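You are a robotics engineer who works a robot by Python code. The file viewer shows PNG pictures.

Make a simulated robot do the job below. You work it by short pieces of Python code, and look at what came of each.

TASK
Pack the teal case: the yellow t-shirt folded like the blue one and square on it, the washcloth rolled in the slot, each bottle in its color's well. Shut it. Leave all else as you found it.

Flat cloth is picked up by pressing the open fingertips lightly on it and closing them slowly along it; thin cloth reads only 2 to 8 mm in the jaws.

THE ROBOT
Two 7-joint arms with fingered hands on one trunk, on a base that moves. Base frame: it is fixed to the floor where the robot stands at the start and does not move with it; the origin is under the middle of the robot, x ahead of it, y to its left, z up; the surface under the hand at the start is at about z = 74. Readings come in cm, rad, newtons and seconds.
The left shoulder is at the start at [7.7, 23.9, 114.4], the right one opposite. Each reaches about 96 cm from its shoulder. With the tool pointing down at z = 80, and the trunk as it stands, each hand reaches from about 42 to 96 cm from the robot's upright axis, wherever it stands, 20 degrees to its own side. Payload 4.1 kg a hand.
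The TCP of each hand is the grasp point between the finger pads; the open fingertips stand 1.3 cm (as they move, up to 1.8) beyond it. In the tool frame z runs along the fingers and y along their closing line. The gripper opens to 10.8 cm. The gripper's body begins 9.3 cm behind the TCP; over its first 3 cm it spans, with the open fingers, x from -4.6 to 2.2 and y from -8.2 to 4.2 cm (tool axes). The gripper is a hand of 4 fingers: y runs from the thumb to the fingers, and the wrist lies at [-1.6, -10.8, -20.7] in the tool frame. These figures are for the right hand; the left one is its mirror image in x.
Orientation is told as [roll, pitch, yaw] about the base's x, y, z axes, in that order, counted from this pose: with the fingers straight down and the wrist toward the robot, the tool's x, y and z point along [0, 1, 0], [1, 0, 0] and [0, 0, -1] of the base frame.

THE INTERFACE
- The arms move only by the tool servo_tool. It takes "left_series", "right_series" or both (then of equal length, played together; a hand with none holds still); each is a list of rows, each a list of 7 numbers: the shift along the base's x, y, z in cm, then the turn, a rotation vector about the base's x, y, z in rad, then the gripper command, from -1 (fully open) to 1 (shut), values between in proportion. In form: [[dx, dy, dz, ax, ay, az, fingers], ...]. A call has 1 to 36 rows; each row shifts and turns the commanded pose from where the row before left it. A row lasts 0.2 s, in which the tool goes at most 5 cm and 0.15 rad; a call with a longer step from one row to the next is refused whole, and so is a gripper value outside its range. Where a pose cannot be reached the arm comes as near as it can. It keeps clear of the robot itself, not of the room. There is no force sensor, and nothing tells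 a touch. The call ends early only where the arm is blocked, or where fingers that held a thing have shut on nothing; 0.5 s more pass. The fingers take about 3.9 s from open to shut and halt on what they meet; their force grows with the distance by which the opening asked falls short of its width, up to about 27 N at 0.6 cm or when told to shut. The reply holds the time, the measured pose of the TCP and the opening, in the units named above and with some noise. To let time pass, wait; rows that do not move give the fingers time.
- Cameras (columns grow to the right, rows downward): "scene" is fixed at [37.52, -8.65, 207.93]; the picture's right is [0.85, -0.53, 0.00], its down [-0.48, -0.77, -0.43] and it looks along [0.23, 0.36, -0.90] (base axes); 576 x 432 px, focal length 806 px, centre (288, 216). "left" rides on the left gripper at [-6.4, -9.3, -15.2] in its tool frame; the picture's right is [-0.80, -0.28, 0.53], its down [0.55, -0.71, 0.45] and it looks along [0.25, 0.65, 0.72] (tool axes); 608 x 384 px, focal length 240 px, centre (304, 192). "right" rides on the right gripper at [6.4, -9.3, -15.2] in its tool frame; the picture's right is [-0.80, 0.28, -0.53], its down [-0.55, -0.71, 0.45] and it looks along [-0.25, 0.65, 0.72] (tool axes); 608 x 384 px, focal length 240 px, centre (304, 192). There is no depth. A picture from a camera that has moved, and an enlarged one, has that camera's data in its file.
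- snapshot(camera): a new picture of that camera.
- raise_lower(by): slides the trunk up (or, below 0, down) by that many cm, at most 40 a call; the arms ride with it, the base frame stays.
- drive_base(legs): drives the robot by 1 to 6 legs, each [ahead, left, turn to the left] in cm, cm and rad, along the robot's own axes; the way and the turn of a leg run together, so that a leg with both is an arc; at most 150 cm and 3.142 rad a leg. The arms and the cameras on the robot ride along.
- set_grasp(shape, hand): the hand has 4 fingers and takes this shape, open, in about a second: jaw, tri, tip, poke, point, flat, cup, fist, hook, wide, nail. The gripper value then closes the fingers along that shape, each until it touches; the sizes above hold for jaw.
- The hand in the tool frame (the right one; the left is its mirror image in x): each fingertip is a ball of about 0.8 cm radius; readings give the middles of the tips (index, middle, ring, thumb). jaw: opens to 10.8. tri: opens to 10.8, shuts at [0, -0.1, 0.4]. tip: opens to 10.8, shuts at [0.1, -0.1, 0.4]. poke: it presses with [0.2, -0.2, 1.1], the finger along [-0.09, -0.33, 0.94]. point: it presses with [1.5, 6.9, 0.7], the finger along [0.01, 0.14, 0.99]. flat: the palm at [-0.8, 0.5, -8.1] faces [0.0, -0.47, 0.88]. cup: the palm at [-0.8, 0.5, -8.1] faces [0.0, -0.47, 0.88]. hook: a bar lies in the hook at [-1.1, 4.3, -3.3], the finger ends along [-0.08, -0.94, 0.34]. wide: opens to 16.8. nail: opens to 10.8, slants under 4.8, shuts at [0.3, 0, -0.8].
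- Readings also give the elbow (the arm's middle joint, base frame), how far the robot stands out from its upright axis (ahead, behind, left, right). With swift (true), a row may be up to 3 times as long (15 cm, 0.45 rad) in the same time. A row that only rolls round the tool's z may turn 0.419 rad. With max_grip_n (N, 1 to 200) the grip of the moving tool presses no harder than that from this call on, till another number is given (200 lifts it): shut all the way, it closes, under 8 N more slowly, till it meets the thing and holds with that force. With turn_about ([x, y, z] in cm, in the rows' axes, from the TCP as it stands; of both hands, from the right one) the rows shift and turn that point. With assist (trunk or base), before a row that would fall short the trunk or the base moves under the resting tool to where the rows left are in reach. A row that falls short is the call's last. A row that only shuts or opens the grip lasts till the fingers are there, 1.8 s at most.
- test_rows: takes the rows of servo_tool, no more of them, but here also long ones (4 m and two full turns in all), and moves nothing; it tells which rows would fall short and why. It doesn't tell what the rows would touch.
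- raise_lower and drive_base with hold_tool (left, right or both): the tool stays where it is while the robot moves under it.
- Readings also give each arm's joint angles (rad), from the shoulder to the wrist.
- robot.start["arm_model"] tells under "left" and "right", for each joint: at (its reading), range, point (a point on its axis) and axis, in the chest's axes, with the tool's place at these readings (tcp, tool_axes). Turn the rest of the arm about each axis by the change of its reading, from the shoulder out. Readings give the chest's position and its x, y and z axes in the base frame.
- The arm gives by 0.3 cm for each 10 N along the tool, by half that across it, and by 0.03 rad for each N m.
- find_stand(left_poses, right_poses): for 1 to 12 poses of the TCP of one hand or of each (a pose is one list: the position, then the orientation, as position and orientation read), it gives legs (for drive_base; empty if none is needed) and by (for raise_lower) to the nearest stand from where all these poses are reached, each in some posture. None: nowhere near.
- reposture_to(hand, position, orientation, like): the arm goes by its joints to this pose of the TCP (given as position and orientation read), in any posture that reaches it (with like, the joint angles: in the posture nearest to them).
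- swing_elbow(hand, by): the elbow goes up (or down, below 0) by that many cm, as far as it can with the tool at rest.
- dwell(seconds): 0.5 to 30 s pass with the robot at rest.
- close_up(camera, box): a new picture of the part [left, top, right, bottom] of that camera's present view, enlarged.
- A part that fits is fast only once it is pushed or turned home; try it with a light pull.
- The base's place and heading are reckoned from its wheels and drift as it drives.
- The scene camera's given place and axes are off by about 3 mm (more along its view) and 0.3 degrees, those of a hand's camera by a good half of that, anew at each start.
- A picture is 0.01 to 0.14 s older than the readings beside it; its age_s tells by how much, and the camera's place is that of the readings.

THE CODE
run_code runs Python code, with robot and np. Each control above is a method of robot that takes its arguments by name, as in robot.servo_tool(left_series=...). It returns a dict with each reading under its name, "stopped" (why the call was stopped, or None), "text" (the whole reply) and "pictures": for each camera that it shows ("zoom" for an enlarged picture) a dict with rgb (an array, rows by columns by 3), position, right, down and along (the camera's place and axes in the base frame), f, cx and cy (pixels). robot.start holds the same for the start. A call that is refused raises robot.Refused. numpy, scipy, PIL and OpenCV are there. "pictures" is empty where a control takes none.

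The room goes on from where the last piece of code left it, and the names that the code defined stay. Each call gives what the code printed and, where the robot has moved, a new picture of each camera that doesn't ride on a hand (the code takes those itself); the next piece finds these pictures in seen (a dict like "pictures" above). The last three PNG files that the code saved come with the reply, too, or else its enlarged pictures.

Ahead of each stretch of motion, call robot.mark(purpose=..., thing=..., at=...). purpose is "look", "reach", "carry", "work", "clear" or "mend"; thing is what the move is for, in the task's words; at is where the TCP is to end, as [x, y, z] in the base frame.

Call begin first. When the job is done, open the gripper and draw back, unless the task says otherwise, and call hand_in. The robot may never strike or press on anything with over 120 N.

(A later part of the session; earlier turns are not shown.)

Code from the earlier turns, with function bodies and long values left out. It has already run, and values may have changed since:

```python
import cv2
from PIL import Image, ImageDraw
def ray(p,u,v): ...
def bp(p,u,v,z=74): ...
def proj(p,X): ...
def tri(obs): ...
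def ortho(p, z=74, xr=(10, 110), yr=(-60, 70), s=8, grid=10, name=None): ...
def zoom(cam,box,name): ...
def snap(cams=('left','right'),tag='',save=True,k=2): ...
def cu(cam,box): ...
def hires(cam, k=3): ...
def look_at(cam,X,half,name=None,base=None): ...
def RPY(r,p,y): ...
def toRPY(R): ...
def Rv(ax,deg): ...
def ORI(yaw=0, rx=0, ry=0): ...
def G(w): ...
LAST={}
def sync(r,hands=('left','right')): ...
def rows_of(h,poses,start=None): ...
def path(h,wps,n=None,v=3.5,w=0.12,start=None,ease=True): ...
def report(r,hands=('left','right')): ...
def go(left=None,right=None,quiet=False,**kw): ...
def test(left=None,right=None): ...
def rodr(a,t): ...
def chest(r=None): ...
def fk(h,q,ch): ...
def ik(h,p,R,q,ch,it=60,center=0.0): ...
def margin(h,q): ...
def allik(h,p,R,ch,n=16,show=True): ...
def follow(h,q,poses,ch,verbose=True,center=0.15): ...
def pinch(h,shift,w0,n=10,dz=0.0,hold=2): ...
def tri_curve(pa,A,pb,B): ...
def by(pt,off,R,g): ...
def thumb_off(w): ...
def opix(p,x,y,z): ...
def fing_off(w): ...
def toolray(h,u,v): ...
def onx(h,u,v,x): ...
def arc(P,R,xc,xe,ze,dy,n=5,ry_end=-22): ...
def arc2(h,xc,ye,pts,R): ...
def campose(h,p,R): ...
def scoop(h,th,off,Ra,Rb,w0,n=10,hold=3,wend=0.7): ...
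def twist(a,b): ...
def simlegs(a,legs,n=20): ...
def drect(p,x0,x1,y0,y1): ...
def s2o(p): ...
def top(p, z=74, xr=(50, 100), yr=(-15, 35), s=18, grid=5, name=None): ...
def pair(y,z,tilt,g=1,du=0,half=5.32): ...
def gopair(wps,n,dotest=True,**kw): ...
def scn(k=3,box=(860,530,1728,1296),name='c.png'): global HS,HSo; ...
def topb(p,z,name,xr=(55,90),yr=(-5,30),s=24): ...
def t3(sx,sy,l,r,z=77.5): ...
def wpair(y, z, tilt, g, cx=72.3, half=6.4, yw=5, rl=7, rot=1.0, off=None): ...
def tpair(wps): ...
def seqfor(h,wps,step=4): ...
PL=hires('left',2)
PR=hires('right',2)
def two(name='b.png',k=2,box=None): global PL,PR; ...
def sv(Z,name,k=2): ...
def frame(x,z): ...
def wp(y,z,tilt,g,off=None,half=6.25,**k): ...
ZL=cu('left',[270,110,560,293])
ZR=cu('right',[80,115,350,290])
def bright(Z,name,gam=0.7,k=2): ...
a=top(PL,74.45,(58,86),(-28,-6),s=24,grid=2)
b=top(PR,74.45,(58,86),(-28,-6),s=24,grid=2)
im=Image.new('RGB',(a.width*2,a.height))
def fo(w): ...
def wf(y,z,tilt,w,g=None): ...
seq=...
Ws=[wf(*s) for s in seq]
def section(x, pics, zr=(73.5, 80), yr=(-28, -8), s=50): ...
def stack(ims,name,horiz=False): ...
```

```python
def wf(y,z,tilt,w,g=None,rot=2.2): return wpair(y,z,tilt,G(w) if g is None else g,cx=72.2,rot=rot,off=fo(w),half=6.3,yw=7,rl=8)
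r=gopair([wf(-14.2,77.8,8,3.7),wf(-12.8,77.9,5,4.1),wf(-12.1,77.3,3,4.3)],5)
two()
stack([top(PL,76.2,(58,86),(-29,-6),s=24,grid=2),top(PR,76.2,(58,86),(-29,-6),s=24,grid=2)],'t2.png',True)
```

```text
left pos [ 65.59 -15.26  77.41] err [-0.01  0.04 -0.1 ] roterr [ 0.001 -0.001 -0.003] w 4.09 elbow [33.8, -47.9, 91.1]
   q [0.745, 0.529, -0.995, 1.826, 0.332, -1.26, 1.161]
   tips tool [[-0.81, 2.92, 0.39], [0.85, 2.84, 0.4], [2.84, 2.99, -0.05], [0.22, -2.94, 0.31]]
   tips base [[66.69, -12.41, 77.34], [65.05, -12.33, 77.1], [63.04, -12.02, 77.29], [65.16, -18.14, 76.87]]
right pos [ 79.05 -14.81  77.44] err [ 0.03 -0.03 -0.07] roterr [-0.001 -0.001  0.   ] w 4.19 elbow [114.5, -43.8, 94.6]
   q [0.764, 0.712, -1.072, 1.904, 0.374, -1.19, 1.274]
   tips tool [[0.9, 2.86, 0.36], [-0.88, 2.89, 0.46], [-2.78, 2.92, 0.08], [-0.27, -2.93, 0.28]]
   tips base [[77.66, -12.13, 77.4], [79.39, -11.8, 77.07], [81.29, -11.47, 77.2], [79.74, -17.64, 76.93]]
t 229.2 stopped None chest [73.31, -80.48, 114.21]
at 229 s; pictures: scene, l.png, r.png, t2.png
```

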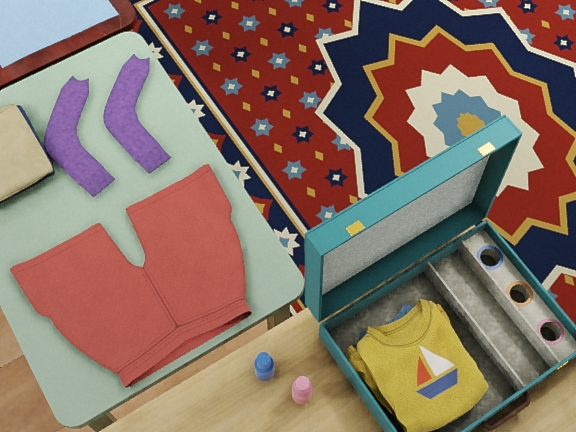

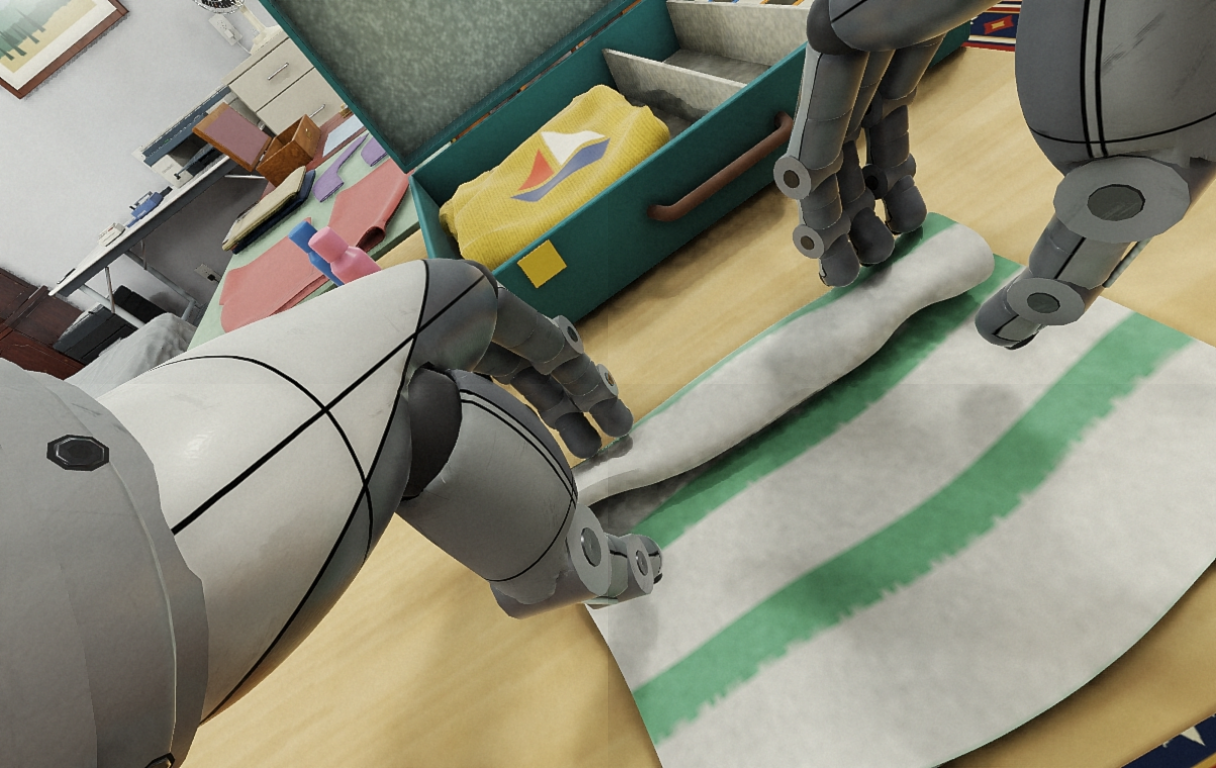

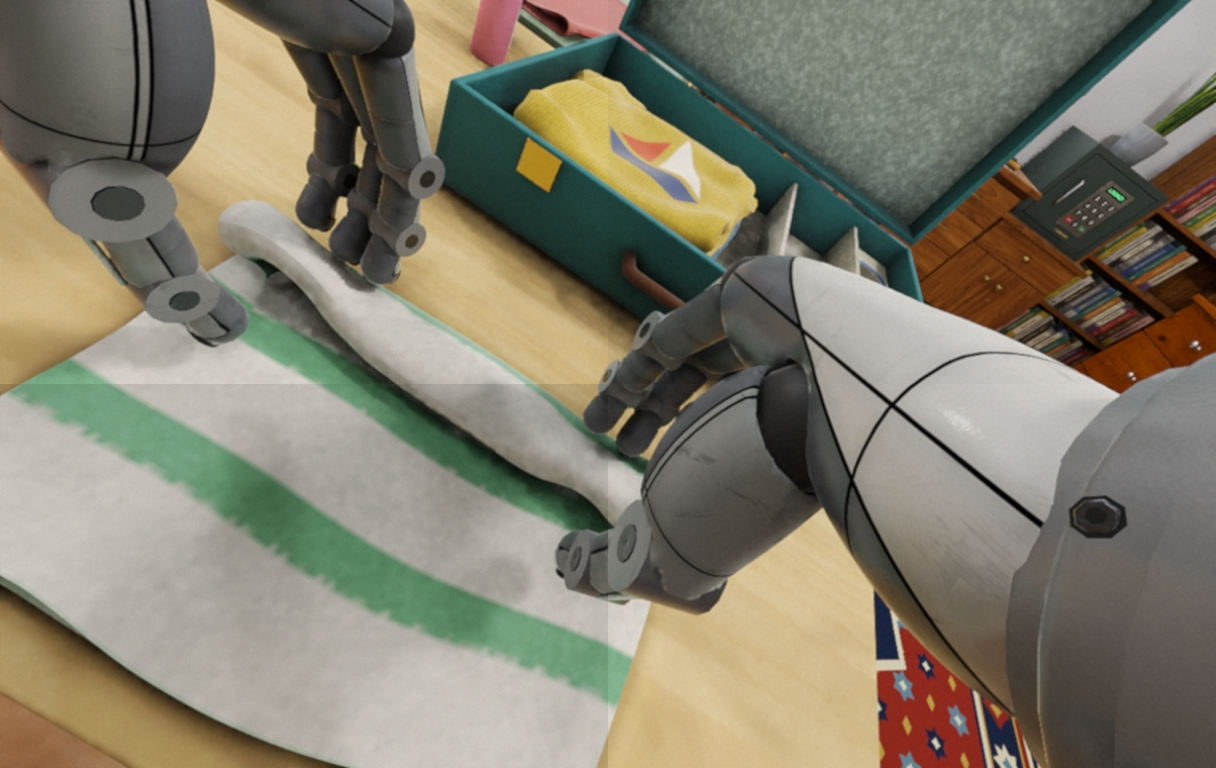

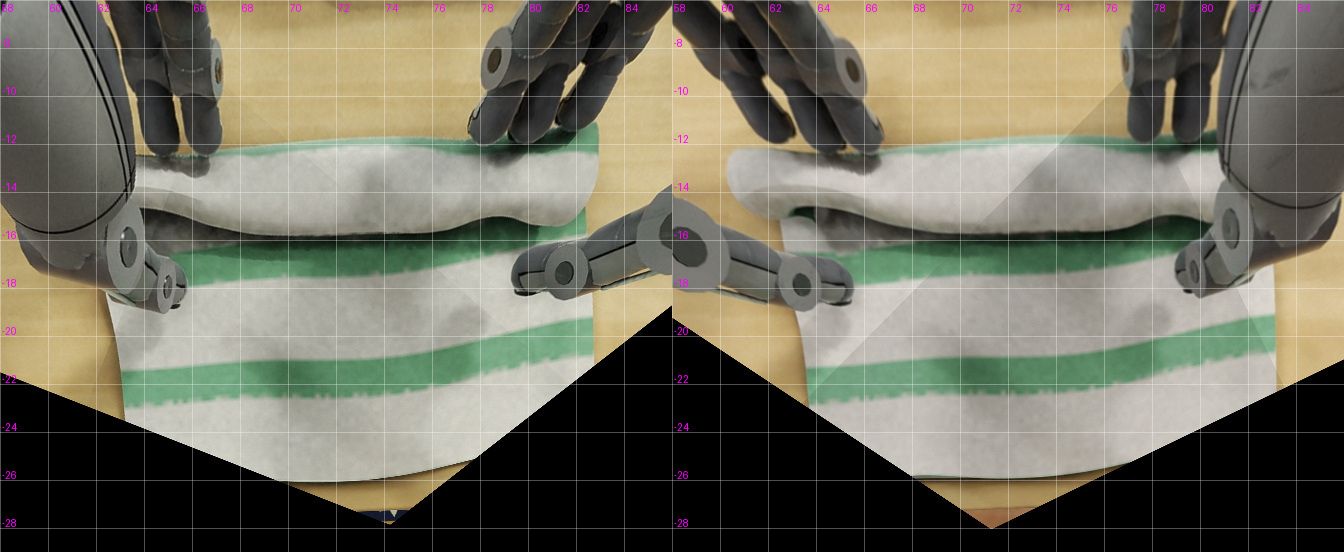

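```python
robot.mark(purpose='work',thing='washcloth',at=[65.8,-20.3,77.3])
r=gopair([wf(-12.0,76.75,3,4.3),wf(-13.6,76.85,3,4.3),wf(-15.8,77.05,3,4.3),wf(-17.5,77.1,3,4.3)],12)
two()
stack([top(PL,76.2,(58,86),(-29,-6),s=24,grid=2),top(PR,76.2,(58,86),(-29,-6),s=24,grid=2)],'t2.png',True)
```

```text
left pos [ 65.54 -20.61  77.29] err [-0.06  0.09 -0.02] roterr [ 0.004  0.001 -0.003] w 4.1 elbow [32.2, -50.5, 89.5]
   q [0.667, 0.562, -1.019, 1.988, 0.257, -1.344, 1.216]
   tips tool [[-0.81, 2.92, 0.39], [0.87, 3.03, 0.44], [2.84, 2.99, -0.05], [0.22, -2.94, 0.31]]
   tips base [[66.64, -17.76, 77.22], [65.0, -17.49, 76.96], [62.99, -17.37, 77.19], [65.11, -23.49, 76.74]]
right pos [ 79.04 -20.18  77.29] err [ 0.02  0.   -0.02] roterr [ 0.004 -0.003  0.   ] w 4.21 elbow [116.0, -45.9, 93.3]
   q [0.695, 0.738, -1.094, 2.059, 0.29, -1.276, 1.34]
   tips tool [[0.9, 2.86, 0.36], [-0.88, 2.89, 0.46], [-2.78, 2.92, 0.08], [-0.27, -2.93, 0.28]]
   tips base [[77.66, -17.5, 77.26], [79.38, -17.16, 76.93], [81.28, -16.84, 77.06], [79.73, -23.01, 76.77]]
t 231.9 stopped None chest [73.3, -80.56, 114.2]
at 233 s; pictures: scene, l.png, r.png, t2.png
```

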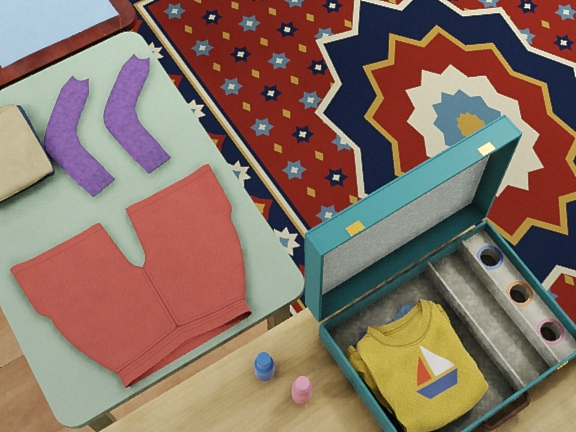

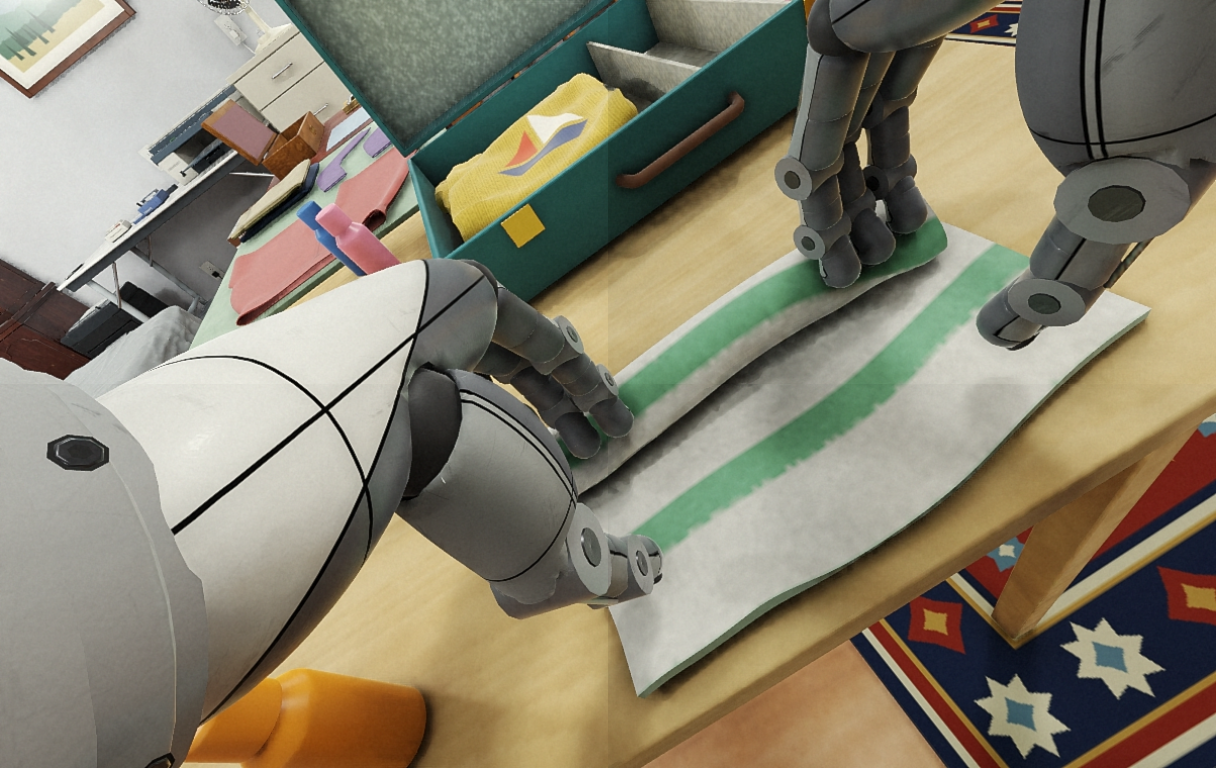

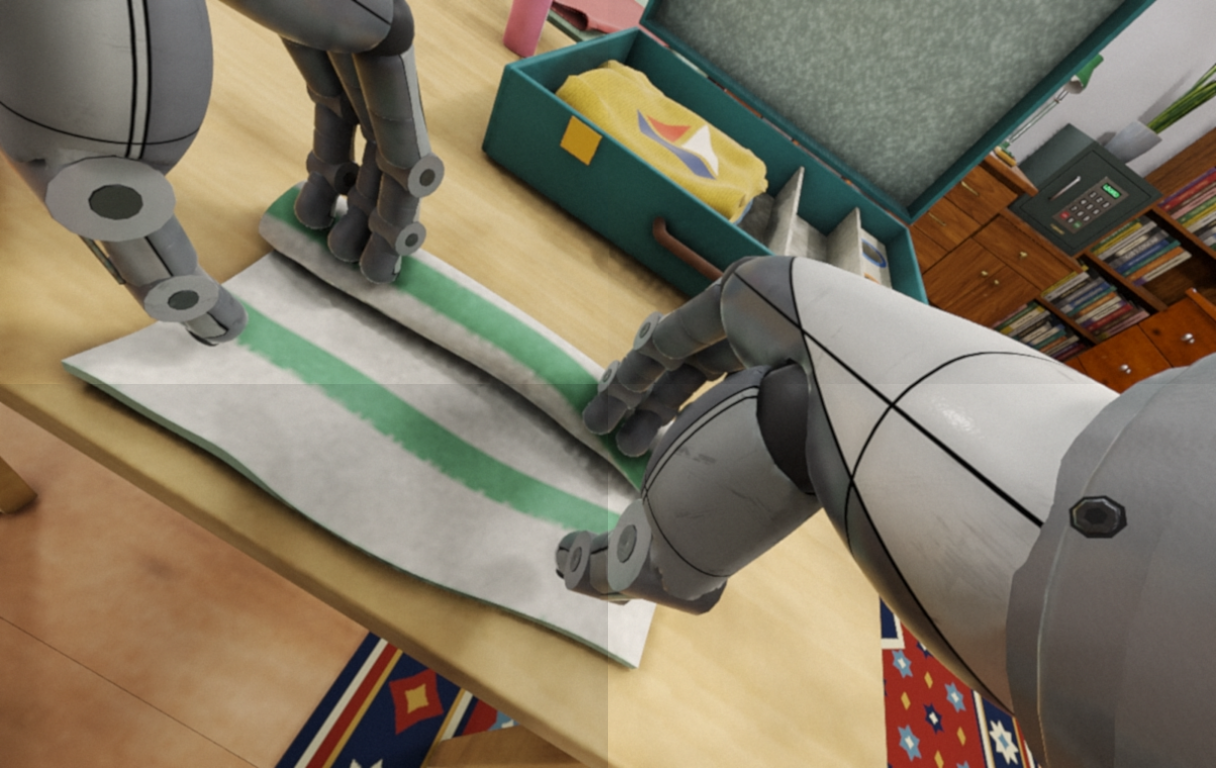

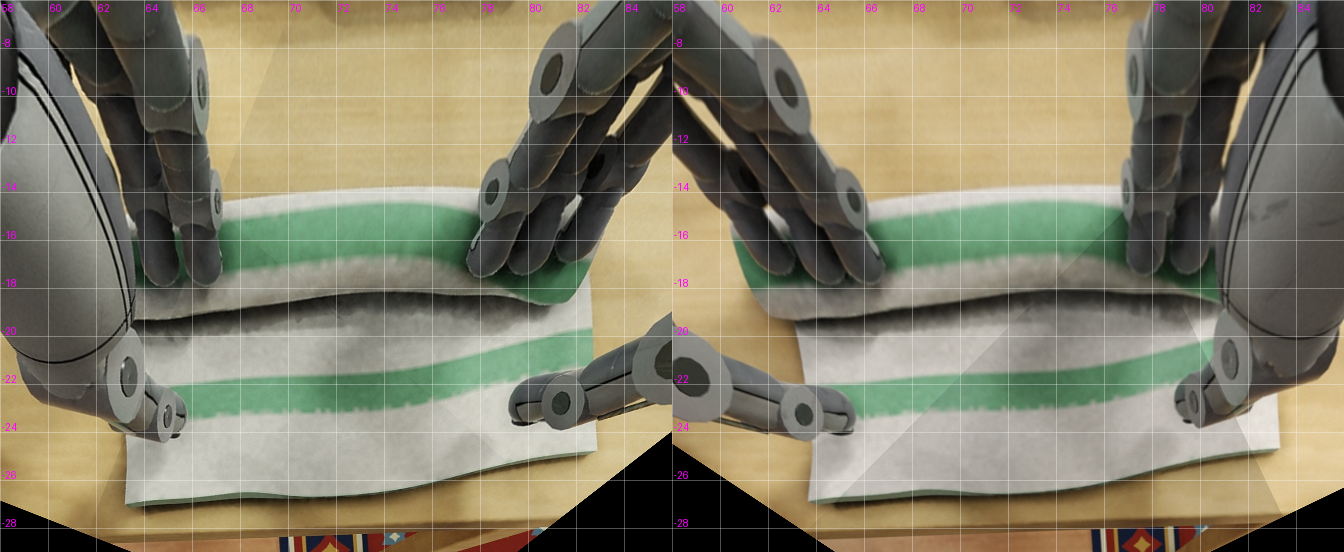

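```python
robot.mark(purpose='work',thing='washcloth',at=[65.8,-14.5,76.9])
r=gopair([wf(-17.0,78.0,0,4.4,rot=3),wf(-13.6,78.3,-10,4.9,rot=3),wf(-11.6,77.0,-19,5.3,rot=3),wf(-11.4,75.3,-24,5.4,rot=3)],9)
two()
stack([top(PL,76.2,(58,86),(-29,-6),s=24,grid=2),top(PR,76.2,(58,86),(-29,-6),s=24,grid=2)]),'t2.png',True) if False else None
```

```text
Traceback (most recent call last):
  File "code102", line 4
    stack([top(PL,76.2,(58,86),(-29,-6),s=24,grid=2),top(PR,76.2,(58,86),(-29,-6),s=24,grid=2)]),'t2.png',True) if False else None
                                                                                                              ^
SyntaxError: unmatched ')'
at 233 s; pictures: none, as the robot has not moved
```

```python
def tops(z=76.2,yr=(-29,-6)): stack([top(PL,z,(58,86),yr,s=24,grid=2),top(PR,z,(58,86),yr,s=24,grid=2)],'t2.png',True)
robot.mark(purpose='work',thing='washcloth',at=[65.8,-14.5,76.9])
r=gopair([wf(-17.0,78.0,0,4.4,rot=3),wf(-13.6,78.3,-10,4.9,rot=3),wf(-11.6,77.0,-19,5.3,rot=3),wf(-11.4,75.3,-24,5.4,rot=3)],9)
two(); tops()
```

```text
left pos [ 65.58 -14.82  77.01] err [-0.01 -0.04 -0.03] roterr [ 0.    -0.003  0.   ] w 5.17 elbow [37.5, -42.7, 95.6]
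   q [0.923, 0.457, -0.901, 1.546, 0.901, -1.449, 1.004]
   tips tool [[-0.91, 3.43, 0.4], [1.01, 3.39, 0.55], [2.79, 3.41, 0.09], [0.28, -3.41, 0.31]]
   tips base [[66.79, -11.83, 75.48], [64.92, -11.92, 75.02], [63.1, -11.71, 75.11], [65.1, -18.07, 78.0]]
right pos [ 79.16 -14.07  77.05] err [ 0.03 -0.    0.01] roterr [0.004 0.003 0.001] w 5.29 elbow [110.6, -38.7, 99.5]
   q [0.962, 0.654, -1.026, 1.63, 1.03, -1.321, 1.04]
   tips tool [[0.92, 3.46, 0.45], [-0.95, 3.28, 0.35], [-2.82, 3.53, 0.04], [-0.32, -3.52, 0.3]]
   tips base [[77.62, -11.21, 75.48], [79.49, -11.13, 75.3], [81.31, -10.58, 75.16], [80.04, -17.35, 78.07]]
t 235.7 stopped None chest [73.31, -80.46, 114.2]
at 236 s; pictures: scene, l.png, r.png, t2.png
```

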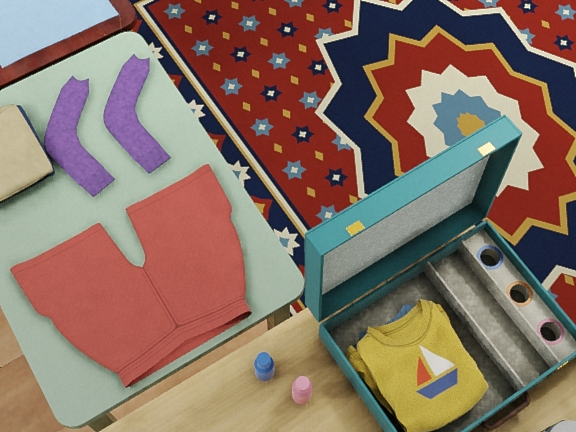

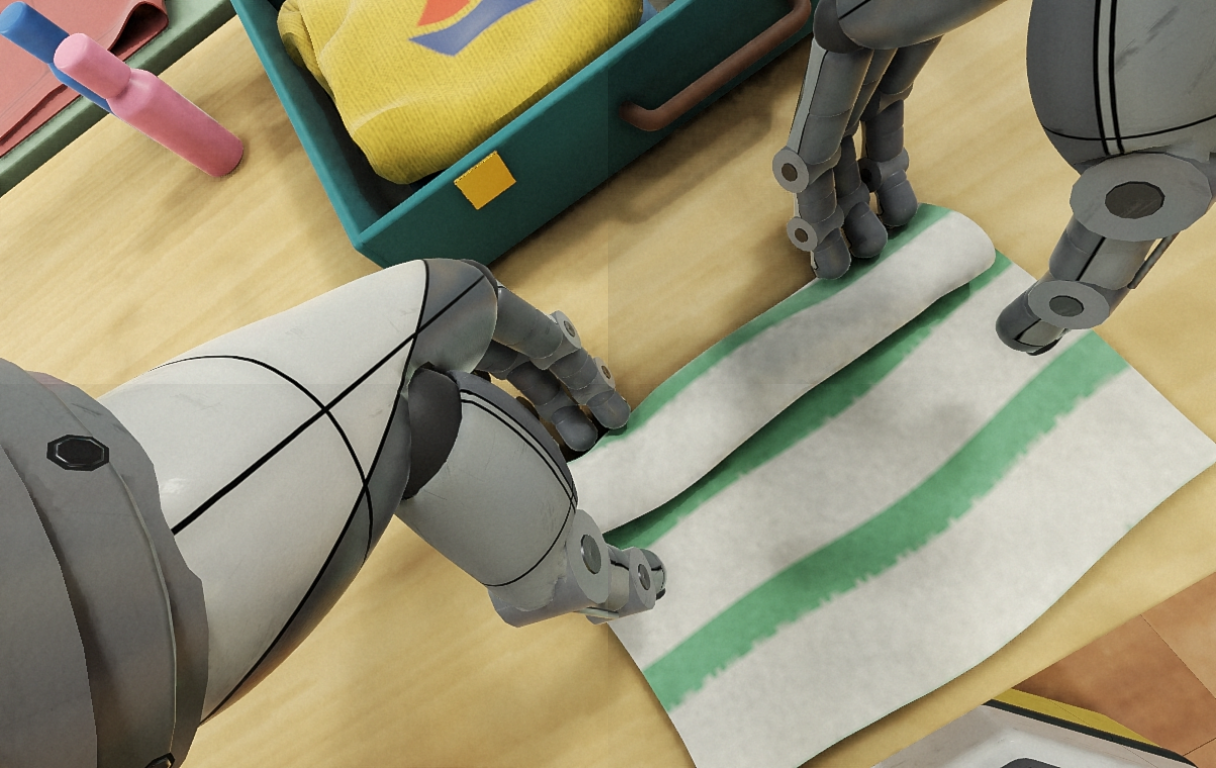

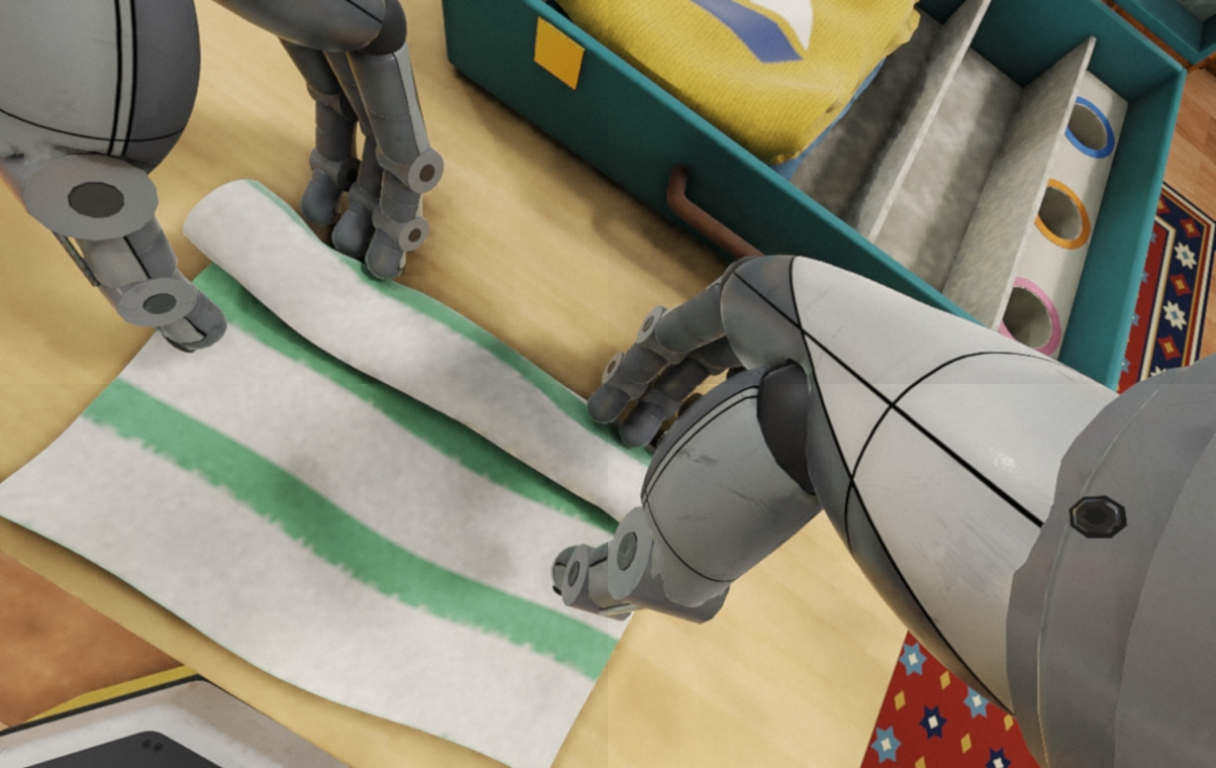

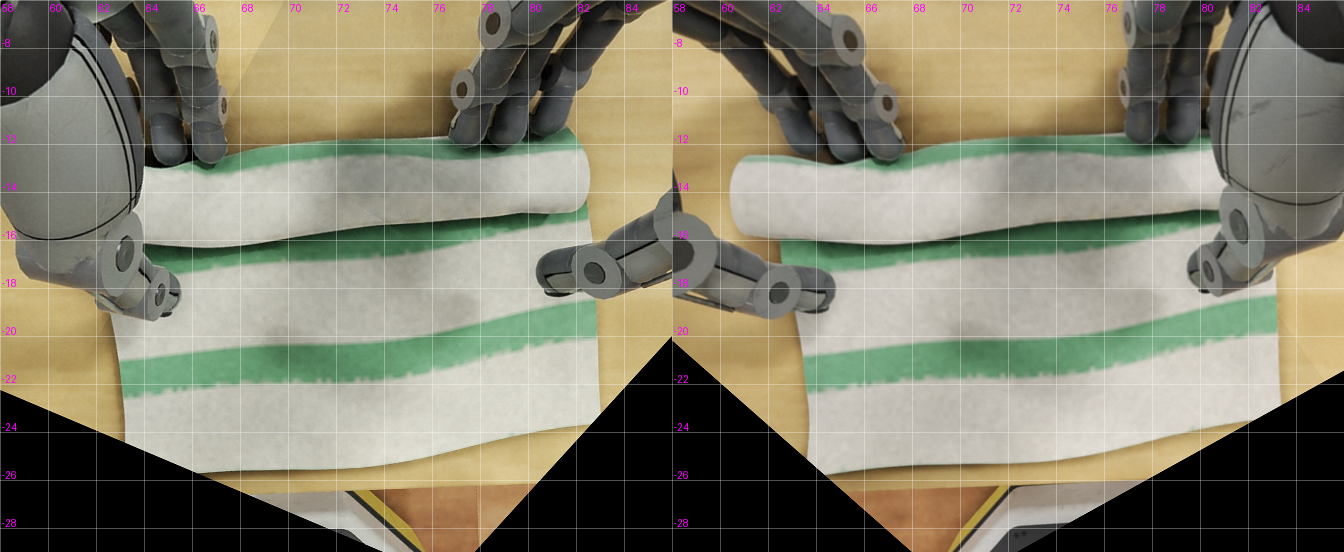

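```python
r=LAST['r']
def intool(X,h='right'): p=np.array(r[h+'_position']);R=RPY(*r[h+'_orientation']); return np.round((X-p)@R,2)
for nm,a,b in (('PIP',(791,171),(652,322)),('DIP',(802,233),(612,368))):
    X,e=tri([(PL,*a),(PR,*b)]); print(nm,intool(X),e)
for nm,a,b in (('PIP',(568,329),(425,172)),('DIP',(606,376),(413,236))):
    X,e=tri([(PL,*a),(PR,*b)]); print(nm,intool(X,'left'),e)
print(r['right_fingertips'])
stack(section(61.0,[PR],yr=(-22,-4))+section(83.0,[PL],yr=(-22,-4))+section(77.0,[PL],yr=(-22,-4),zr=(73.5,84)),'s.png')
```

```text
PIP [ 2.08  4.27 -4.24] [array([-1.3, -2.5]), array([-1.6,  2.1])]
DIP [ 1.92  3.85 -1.59] [array([-0.1, -0.1]), array([-0.1,  0.1])]
PIP [-1.97  4.25 -4.11] [array([-0.3, -0.6]), array([-0.3,  0.6])]
DIP [-1.67  3.94 -1.25] [array([-1.1, -1.8]), array([-1.3,  1.7])]
[[0.92, 3.46, 0.45], [-0.95, 3.28, 0.35], [-2.82, 3.53, 0.04], [-0.32, -3.52, 0.3]]
at 236 s; pictures: s.png
```

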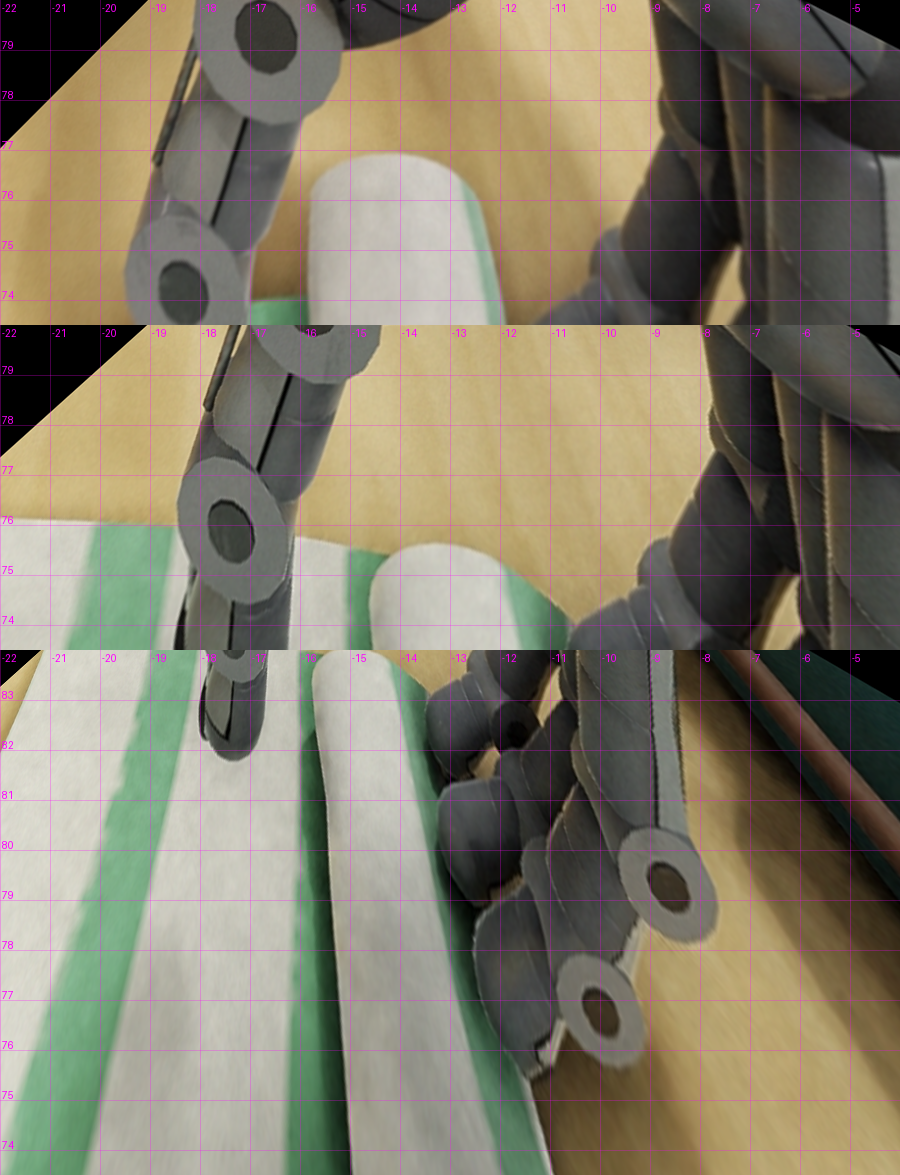

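```python
robot.mark(purpose='work',thing='washcloth',at=[65.8,-11,76.7])
A=[(-11.45,75.3,-24,4.85),(-11.5,75.28,-24,4.3),(-11.55,75.25,-24.5,3.75),(-11.7,75.25,-25,3.2),(-11.9,75.25,-25,2.7),(-12.15,75.22,-25,2.2),(-12.4,75.2,-25,1.7),(-12.6,75.2,-25,1.3),(-12.6,75.2,-25,1.3)]
Ws=[wf(*a,rot=3+1.5*min(1,(i+1)/6)) for i,a in enumerate(A)]
def wc(y,z,tilt,w,rot=3): return wpair(y,z,tilt,G(w),cx=72.2,rot=rot,off=[0,0,0.38],half=6.45,yw=7,rl=8)
B=[wc(-13.5,76.35,-12,1.3,4.5),wc(-12.3,76.75,12,1.3,4),wc(-11.3,76.6,32,1.3,3.2),wc(-11.0,76.45,42,1.3,3)]
Lp=[w[0] for w in Ws]+path('left',[w[0] for w in B],n=14,start=Ws[-1][0]); Rp=[w[1] for w in Ws]+path('right',[w[1] for w in B],n=14,start=Ws[-1][1])
print(np.linalg.norm(Ws[-1][0][0]-Ws[-1][1][0]),np.linalg.norm(B[0][0][0]-B[0][1][0]))
t=test(Lp,Rp)
if 'every row' in t['text']:
    r=go(Lp[:9],Rp[:9],max_grip_n=8); two()
```

```text
13.066887030871063 13.00577155672966
every row is in reach
left fingertips at the last pose, as now bent (base frame): [[66.8, -8.9, 78.7], [65.0, -8.6, 78.6], [63.1, -8.7, 78.9], [65.1, -13.8, 74.1]]
right fingertips at the last pose, as now bent (base frame): [[77.2, -8.3, 78.8], [79.1, -8.0, 78.6], [80.8, -7.7, 79.0], [79.5, -13.2, 74.1]]
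left pos [ 65.75 -14.2   76.13] err [-0.03  0.05 -0.03] roterr [-0.003 -0.002  0.001] w 1.26 elbow [38.4, -42.4, 95.5]
   q [0.93, 0.435, -0.901, 1.491, 0.906, -1.442, 1.005]
   tips tool [[-0.71, 0.9, 0.38], [0.97, 1.08, 0.33], [2.79, 0.75, -0.02], [-0.09, -1.17, 0.18]]
   tips base [[66.56, -13.52, 75.55], [64.91, -13.38, 75.22], [63.04, -13.58, 75.34], [65.81, -15.34, 76.46]]
right pos [ 78.81 -13.17  76.14] err [ 0.01  0.05 -0.02] roterr [ 0.002 -0.002  0.001] w 1.31 elbow [109.3, -38.2, 99.5]
   q [0.979, 0.623, -1.033, 1.553, 1.059, -1.309, 0.977]
   tips tool [[0.79, 0.96, 0.23], [-0.96, 1.08, 0.29], [-2.72, 0.76, 0.16], [0.12, -0.98, 0.05]]
   tips base [[77.83, -12.51, 75.69], [79.51, -12.2, 75.28], [81.3, -12.2, 75.22], [78.88, -14.08, 76.51]]
t 238.8 stopped None chest [73.3, -80.43, 114.2]
at 239 s; pictures: scene, l.png, r.png
```

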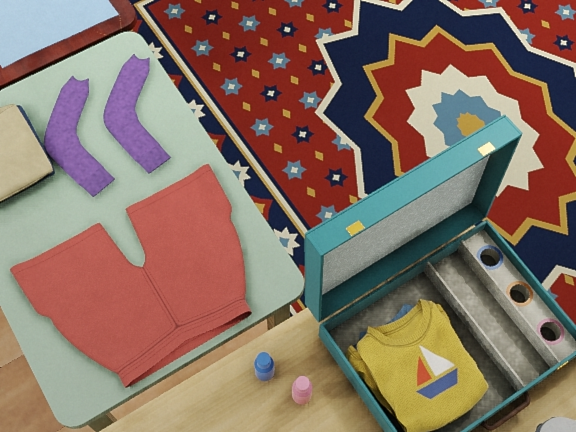

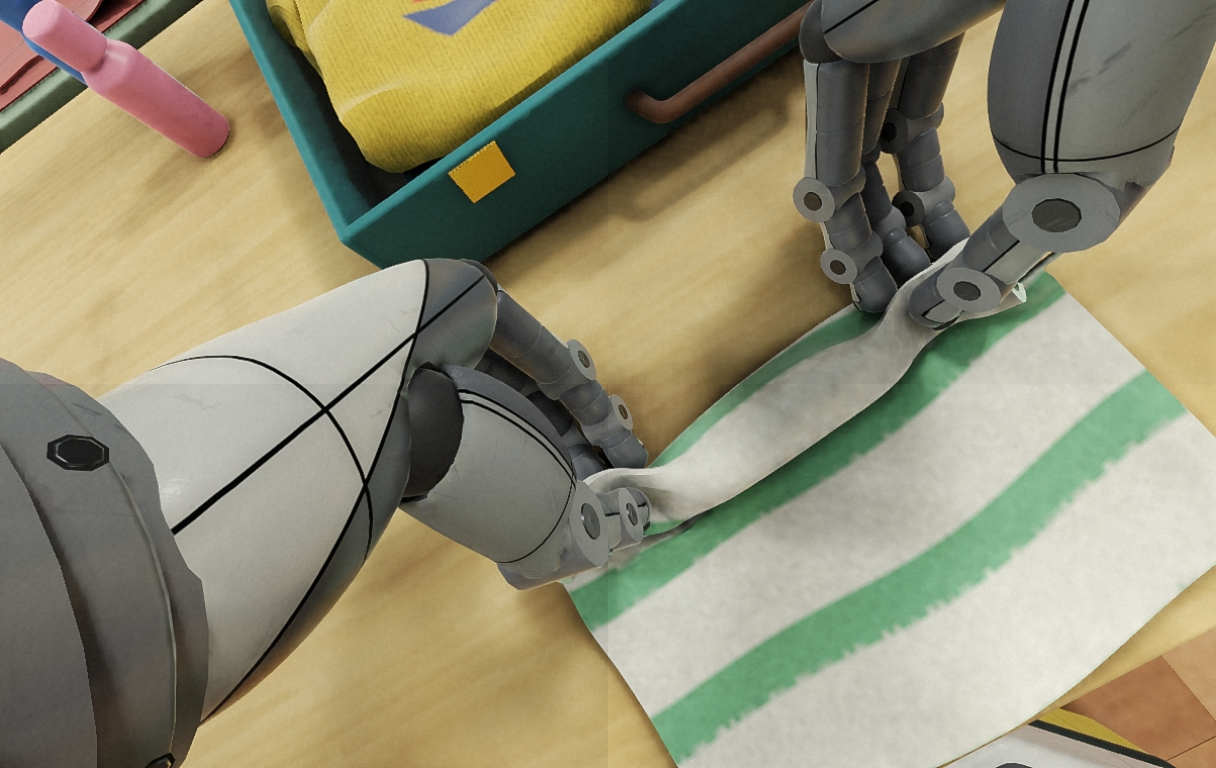

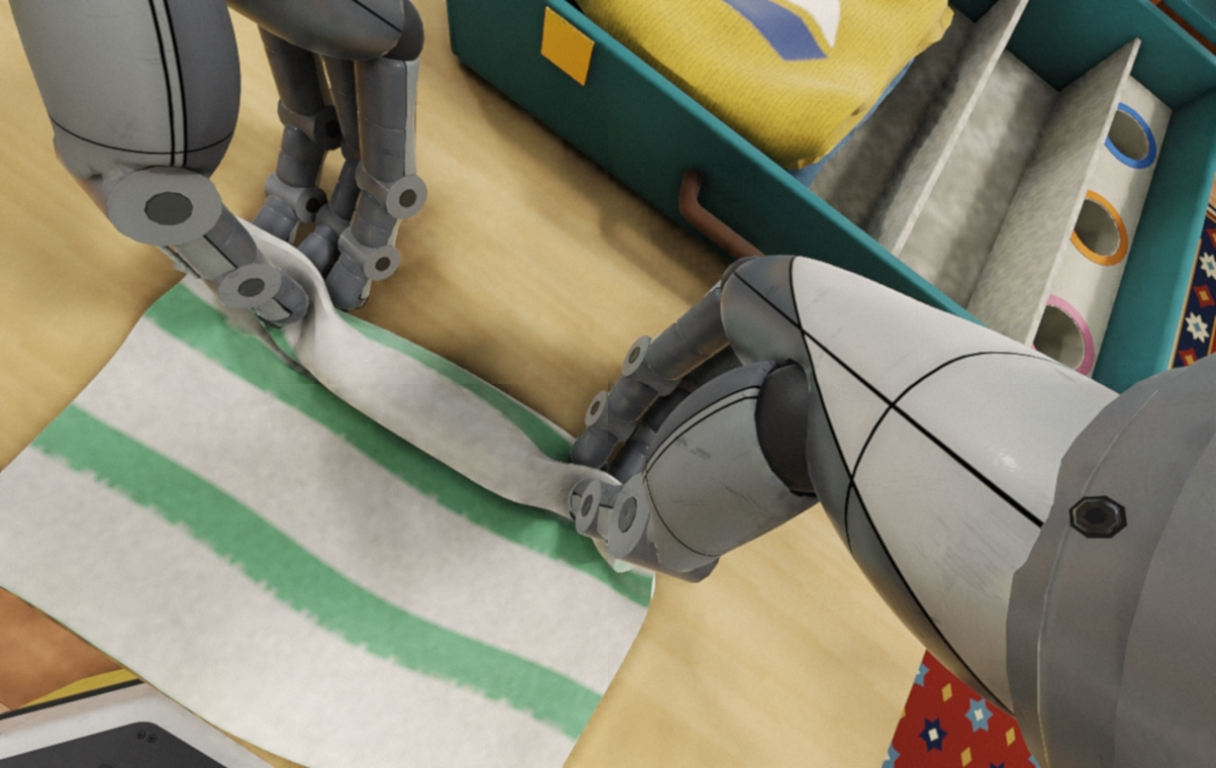

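```python
B=[wc(-13.3,76.3,-12,1.3,4.5),wc(-12.0,76.6,12,1.3,4),wc(-11.1,76.45,32,1.3,3.4),wc(-11.1,76.3,43,1.3,3.2)]
r=gopair(B,14); two()
stack([top(PL,74.45,(58,86),(-28,-6),s=24,grid=2),top(PR,74.45,(58,86),(-28,-6),s=24,grid=2)],'t.png',True)
```

```text
left pos [ 65.65 -11.76  76.55] err [-0.07 -0.04 -0.03] roterr [ 0.    -0.001  0.001] w 0.94 elbow [35.9, -55.6, 83.7]
   q [0.49, 0.428, -0.991, 1.553, -0.805, -0.798, 1.578]
   tips tool [[-0.8, 0.96, 0.39], [1.04, 1.07, 0.41], [2.88, 0.6, 0.03], [0.02, -1.24, 0.18]]
   tips base [[66.56, -10.9, 76.94], [64.75, -10.58, 76.97], [62.84, -10.94, 76.89], [65.55, -12.53, 75.56]]
right pos [ 78.74 -11.12  76.57] err [ 0.03 -0.13 -0.01] roterr [-0.002  0.001 -0.001] w 0.7 elbow [111.8, -53.2, 84.3]
   q [0.429, 0.538, -0.93, 1.616, -0.796, -0.73, 1.59]
   tips tool [[0.98, 0.93, 0.41], [-1.05, 1.03, 0.41], [-2.68, 0.53, 0.06], [0.03, -1.24, 0.35]]
   tips base [[77.57, -10.42, 76.93], [79.52, -9.87, 76.96], [81.25, -10.07, 76.84], [78.85, -11.77, 75.46]]
t 242.1 stopped None chest [73.3, -80.65, 114.24]
at 242 s; pictures: scene, l.png, r.png, t.png
```

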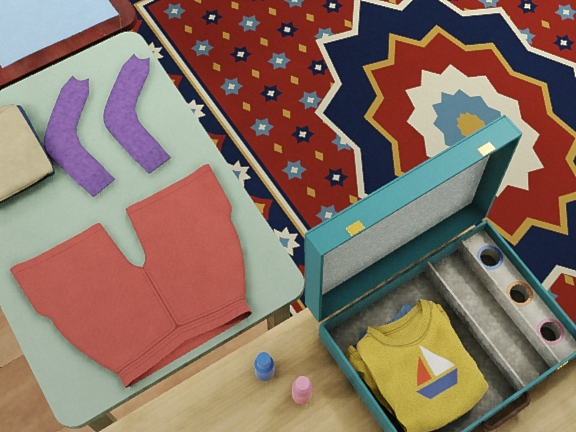

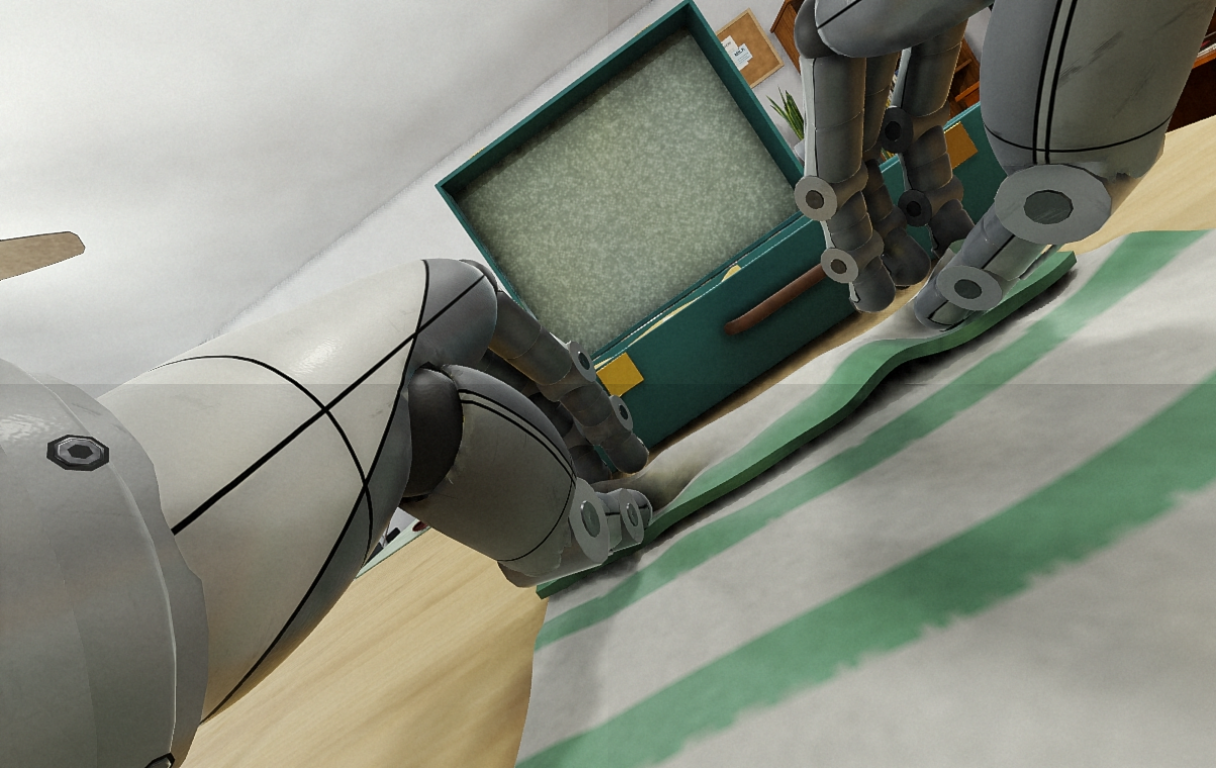

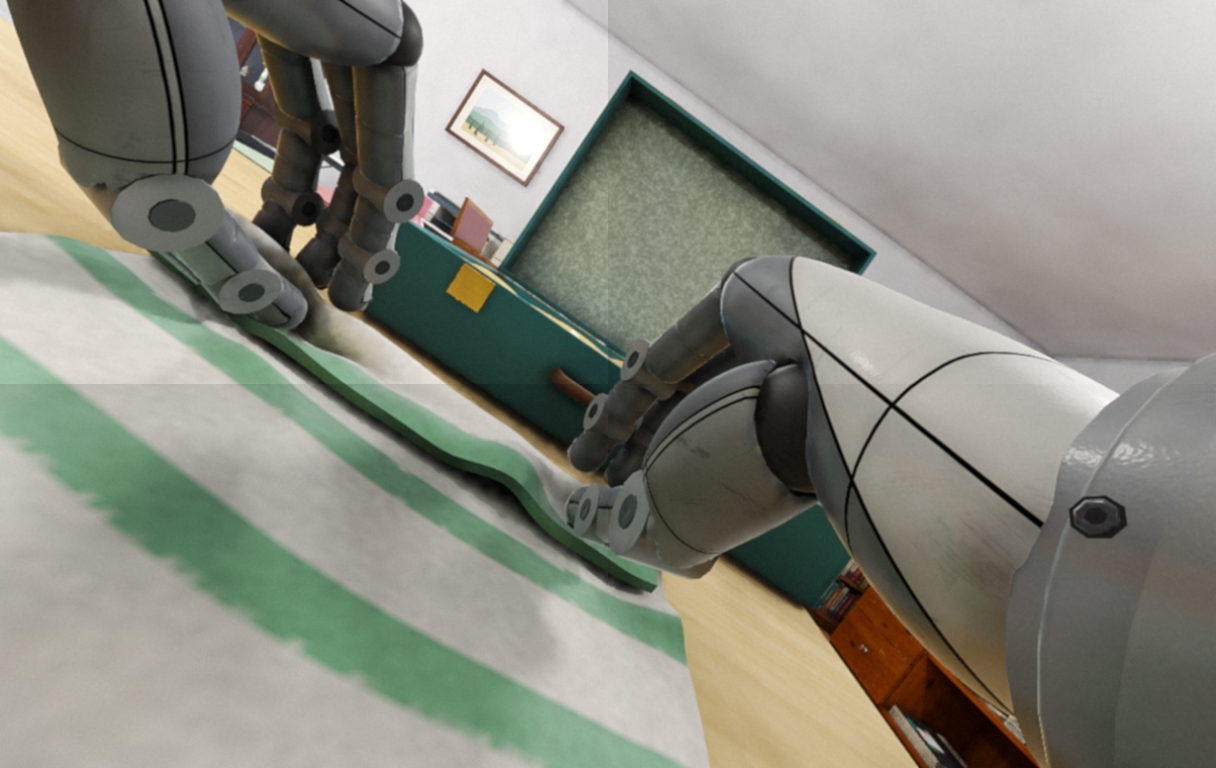

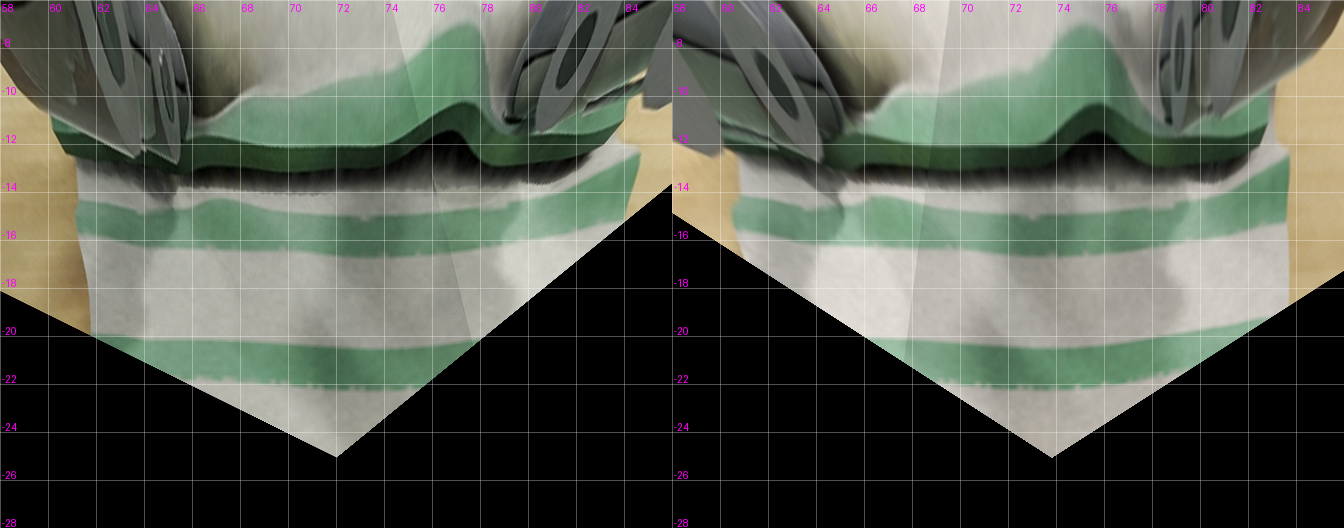

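```python
r=LAST['r']
for nm,a,b in (('IP',(971,289),(588,511)),('MCP',(1049,207),(629,512)),('iPIP',(816,199),(637,356)),('iDIP',(840,266),(595,411))):
    X,e=tri([(PL,*a),(PR,*b)]); print(nm,intool(X),np.round(X,2),e)
def toolsec(pic,h,x,yr=(-16,9),zr=(-24,3),s=30):
    p=np.array(r[h+'_position']);R=RPY(*r[h+'_orientation'])
    W=int((yr[1]-yr[0])*s);H=int((zr[1]-zr[0])*s)
    ys=yr[0]+(np.arange(W)+.5)/s; zs=zr[0]+(np.arange(H)+.5)/s
    X=np.stack([np.full((H,W),x),np.repeat(ys[None],H,0),np.repeat(zs[:,None],W,1)],-1)@R.T+p
    uv=proj(pic,X).astype(np.float32); w=(X-pic['position'])@pic['along']; uv[w<=0]=-10
    a=cv2.remap(np.ascontiguousarray(pic['rgb']),uv[...,0]-.5,uv[...,1]-.5,cv2.INTER_CUBIC)
    im=Image.fromarray((255*(a/255.)**0.7).astype(np.uint8)); d=ImageDraw.Draw(im,'RGBA')
    for y in np.arange(yr[0],yr[1],2): c=(y-yr[0])*s; d.line([c,0,c,H],fill=(255,0,255,70)); d.text((c+2,2),f'{y:g}',fill=(255,0,255,255))
    for z in np.arange(zr[0],zr[1],2): rr=(z-zr[0])*s; d.line([0,rr,W,rr],fill=(255,0,255,70)); d.text((2,rr-11),f'{z:g}',fill=(255,0,255,255))
    return im
stack([toolsec(PL,'right',0.0),toolsec(PR,'right',0.0)],'s.png',True)
stack(section(61.5,[PR],yr=(-20,-2))+section(72,[PL],yr=(-20,-2)),'s2.png')
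```

```text
IP [ 1.01 -2.41 -2.04] [ 78.5  -14.43  76.41] [array([-0.3, -0.4]), array([-0.3,  0.5])]
MCP [ 1.41 -3.64 -5.49] [ 78.92 -17.69  78.08] [array([0.5, 0.3]), array([ 0.2, -0.4])]
iPIP [ 2.03  2.65 -3.92] [ 77.04 -12.33  81.27] [array([-1.1, -2. ]), array([-1.3,  1.8])]
iDIP [ 1.83  1.63 -1.38] [ 76.94 -11.32  78.73] [array([-0.3, -0.5]), array([-0.3,  0.5])]
at 242 s; pictures: s.png, s2.png
```

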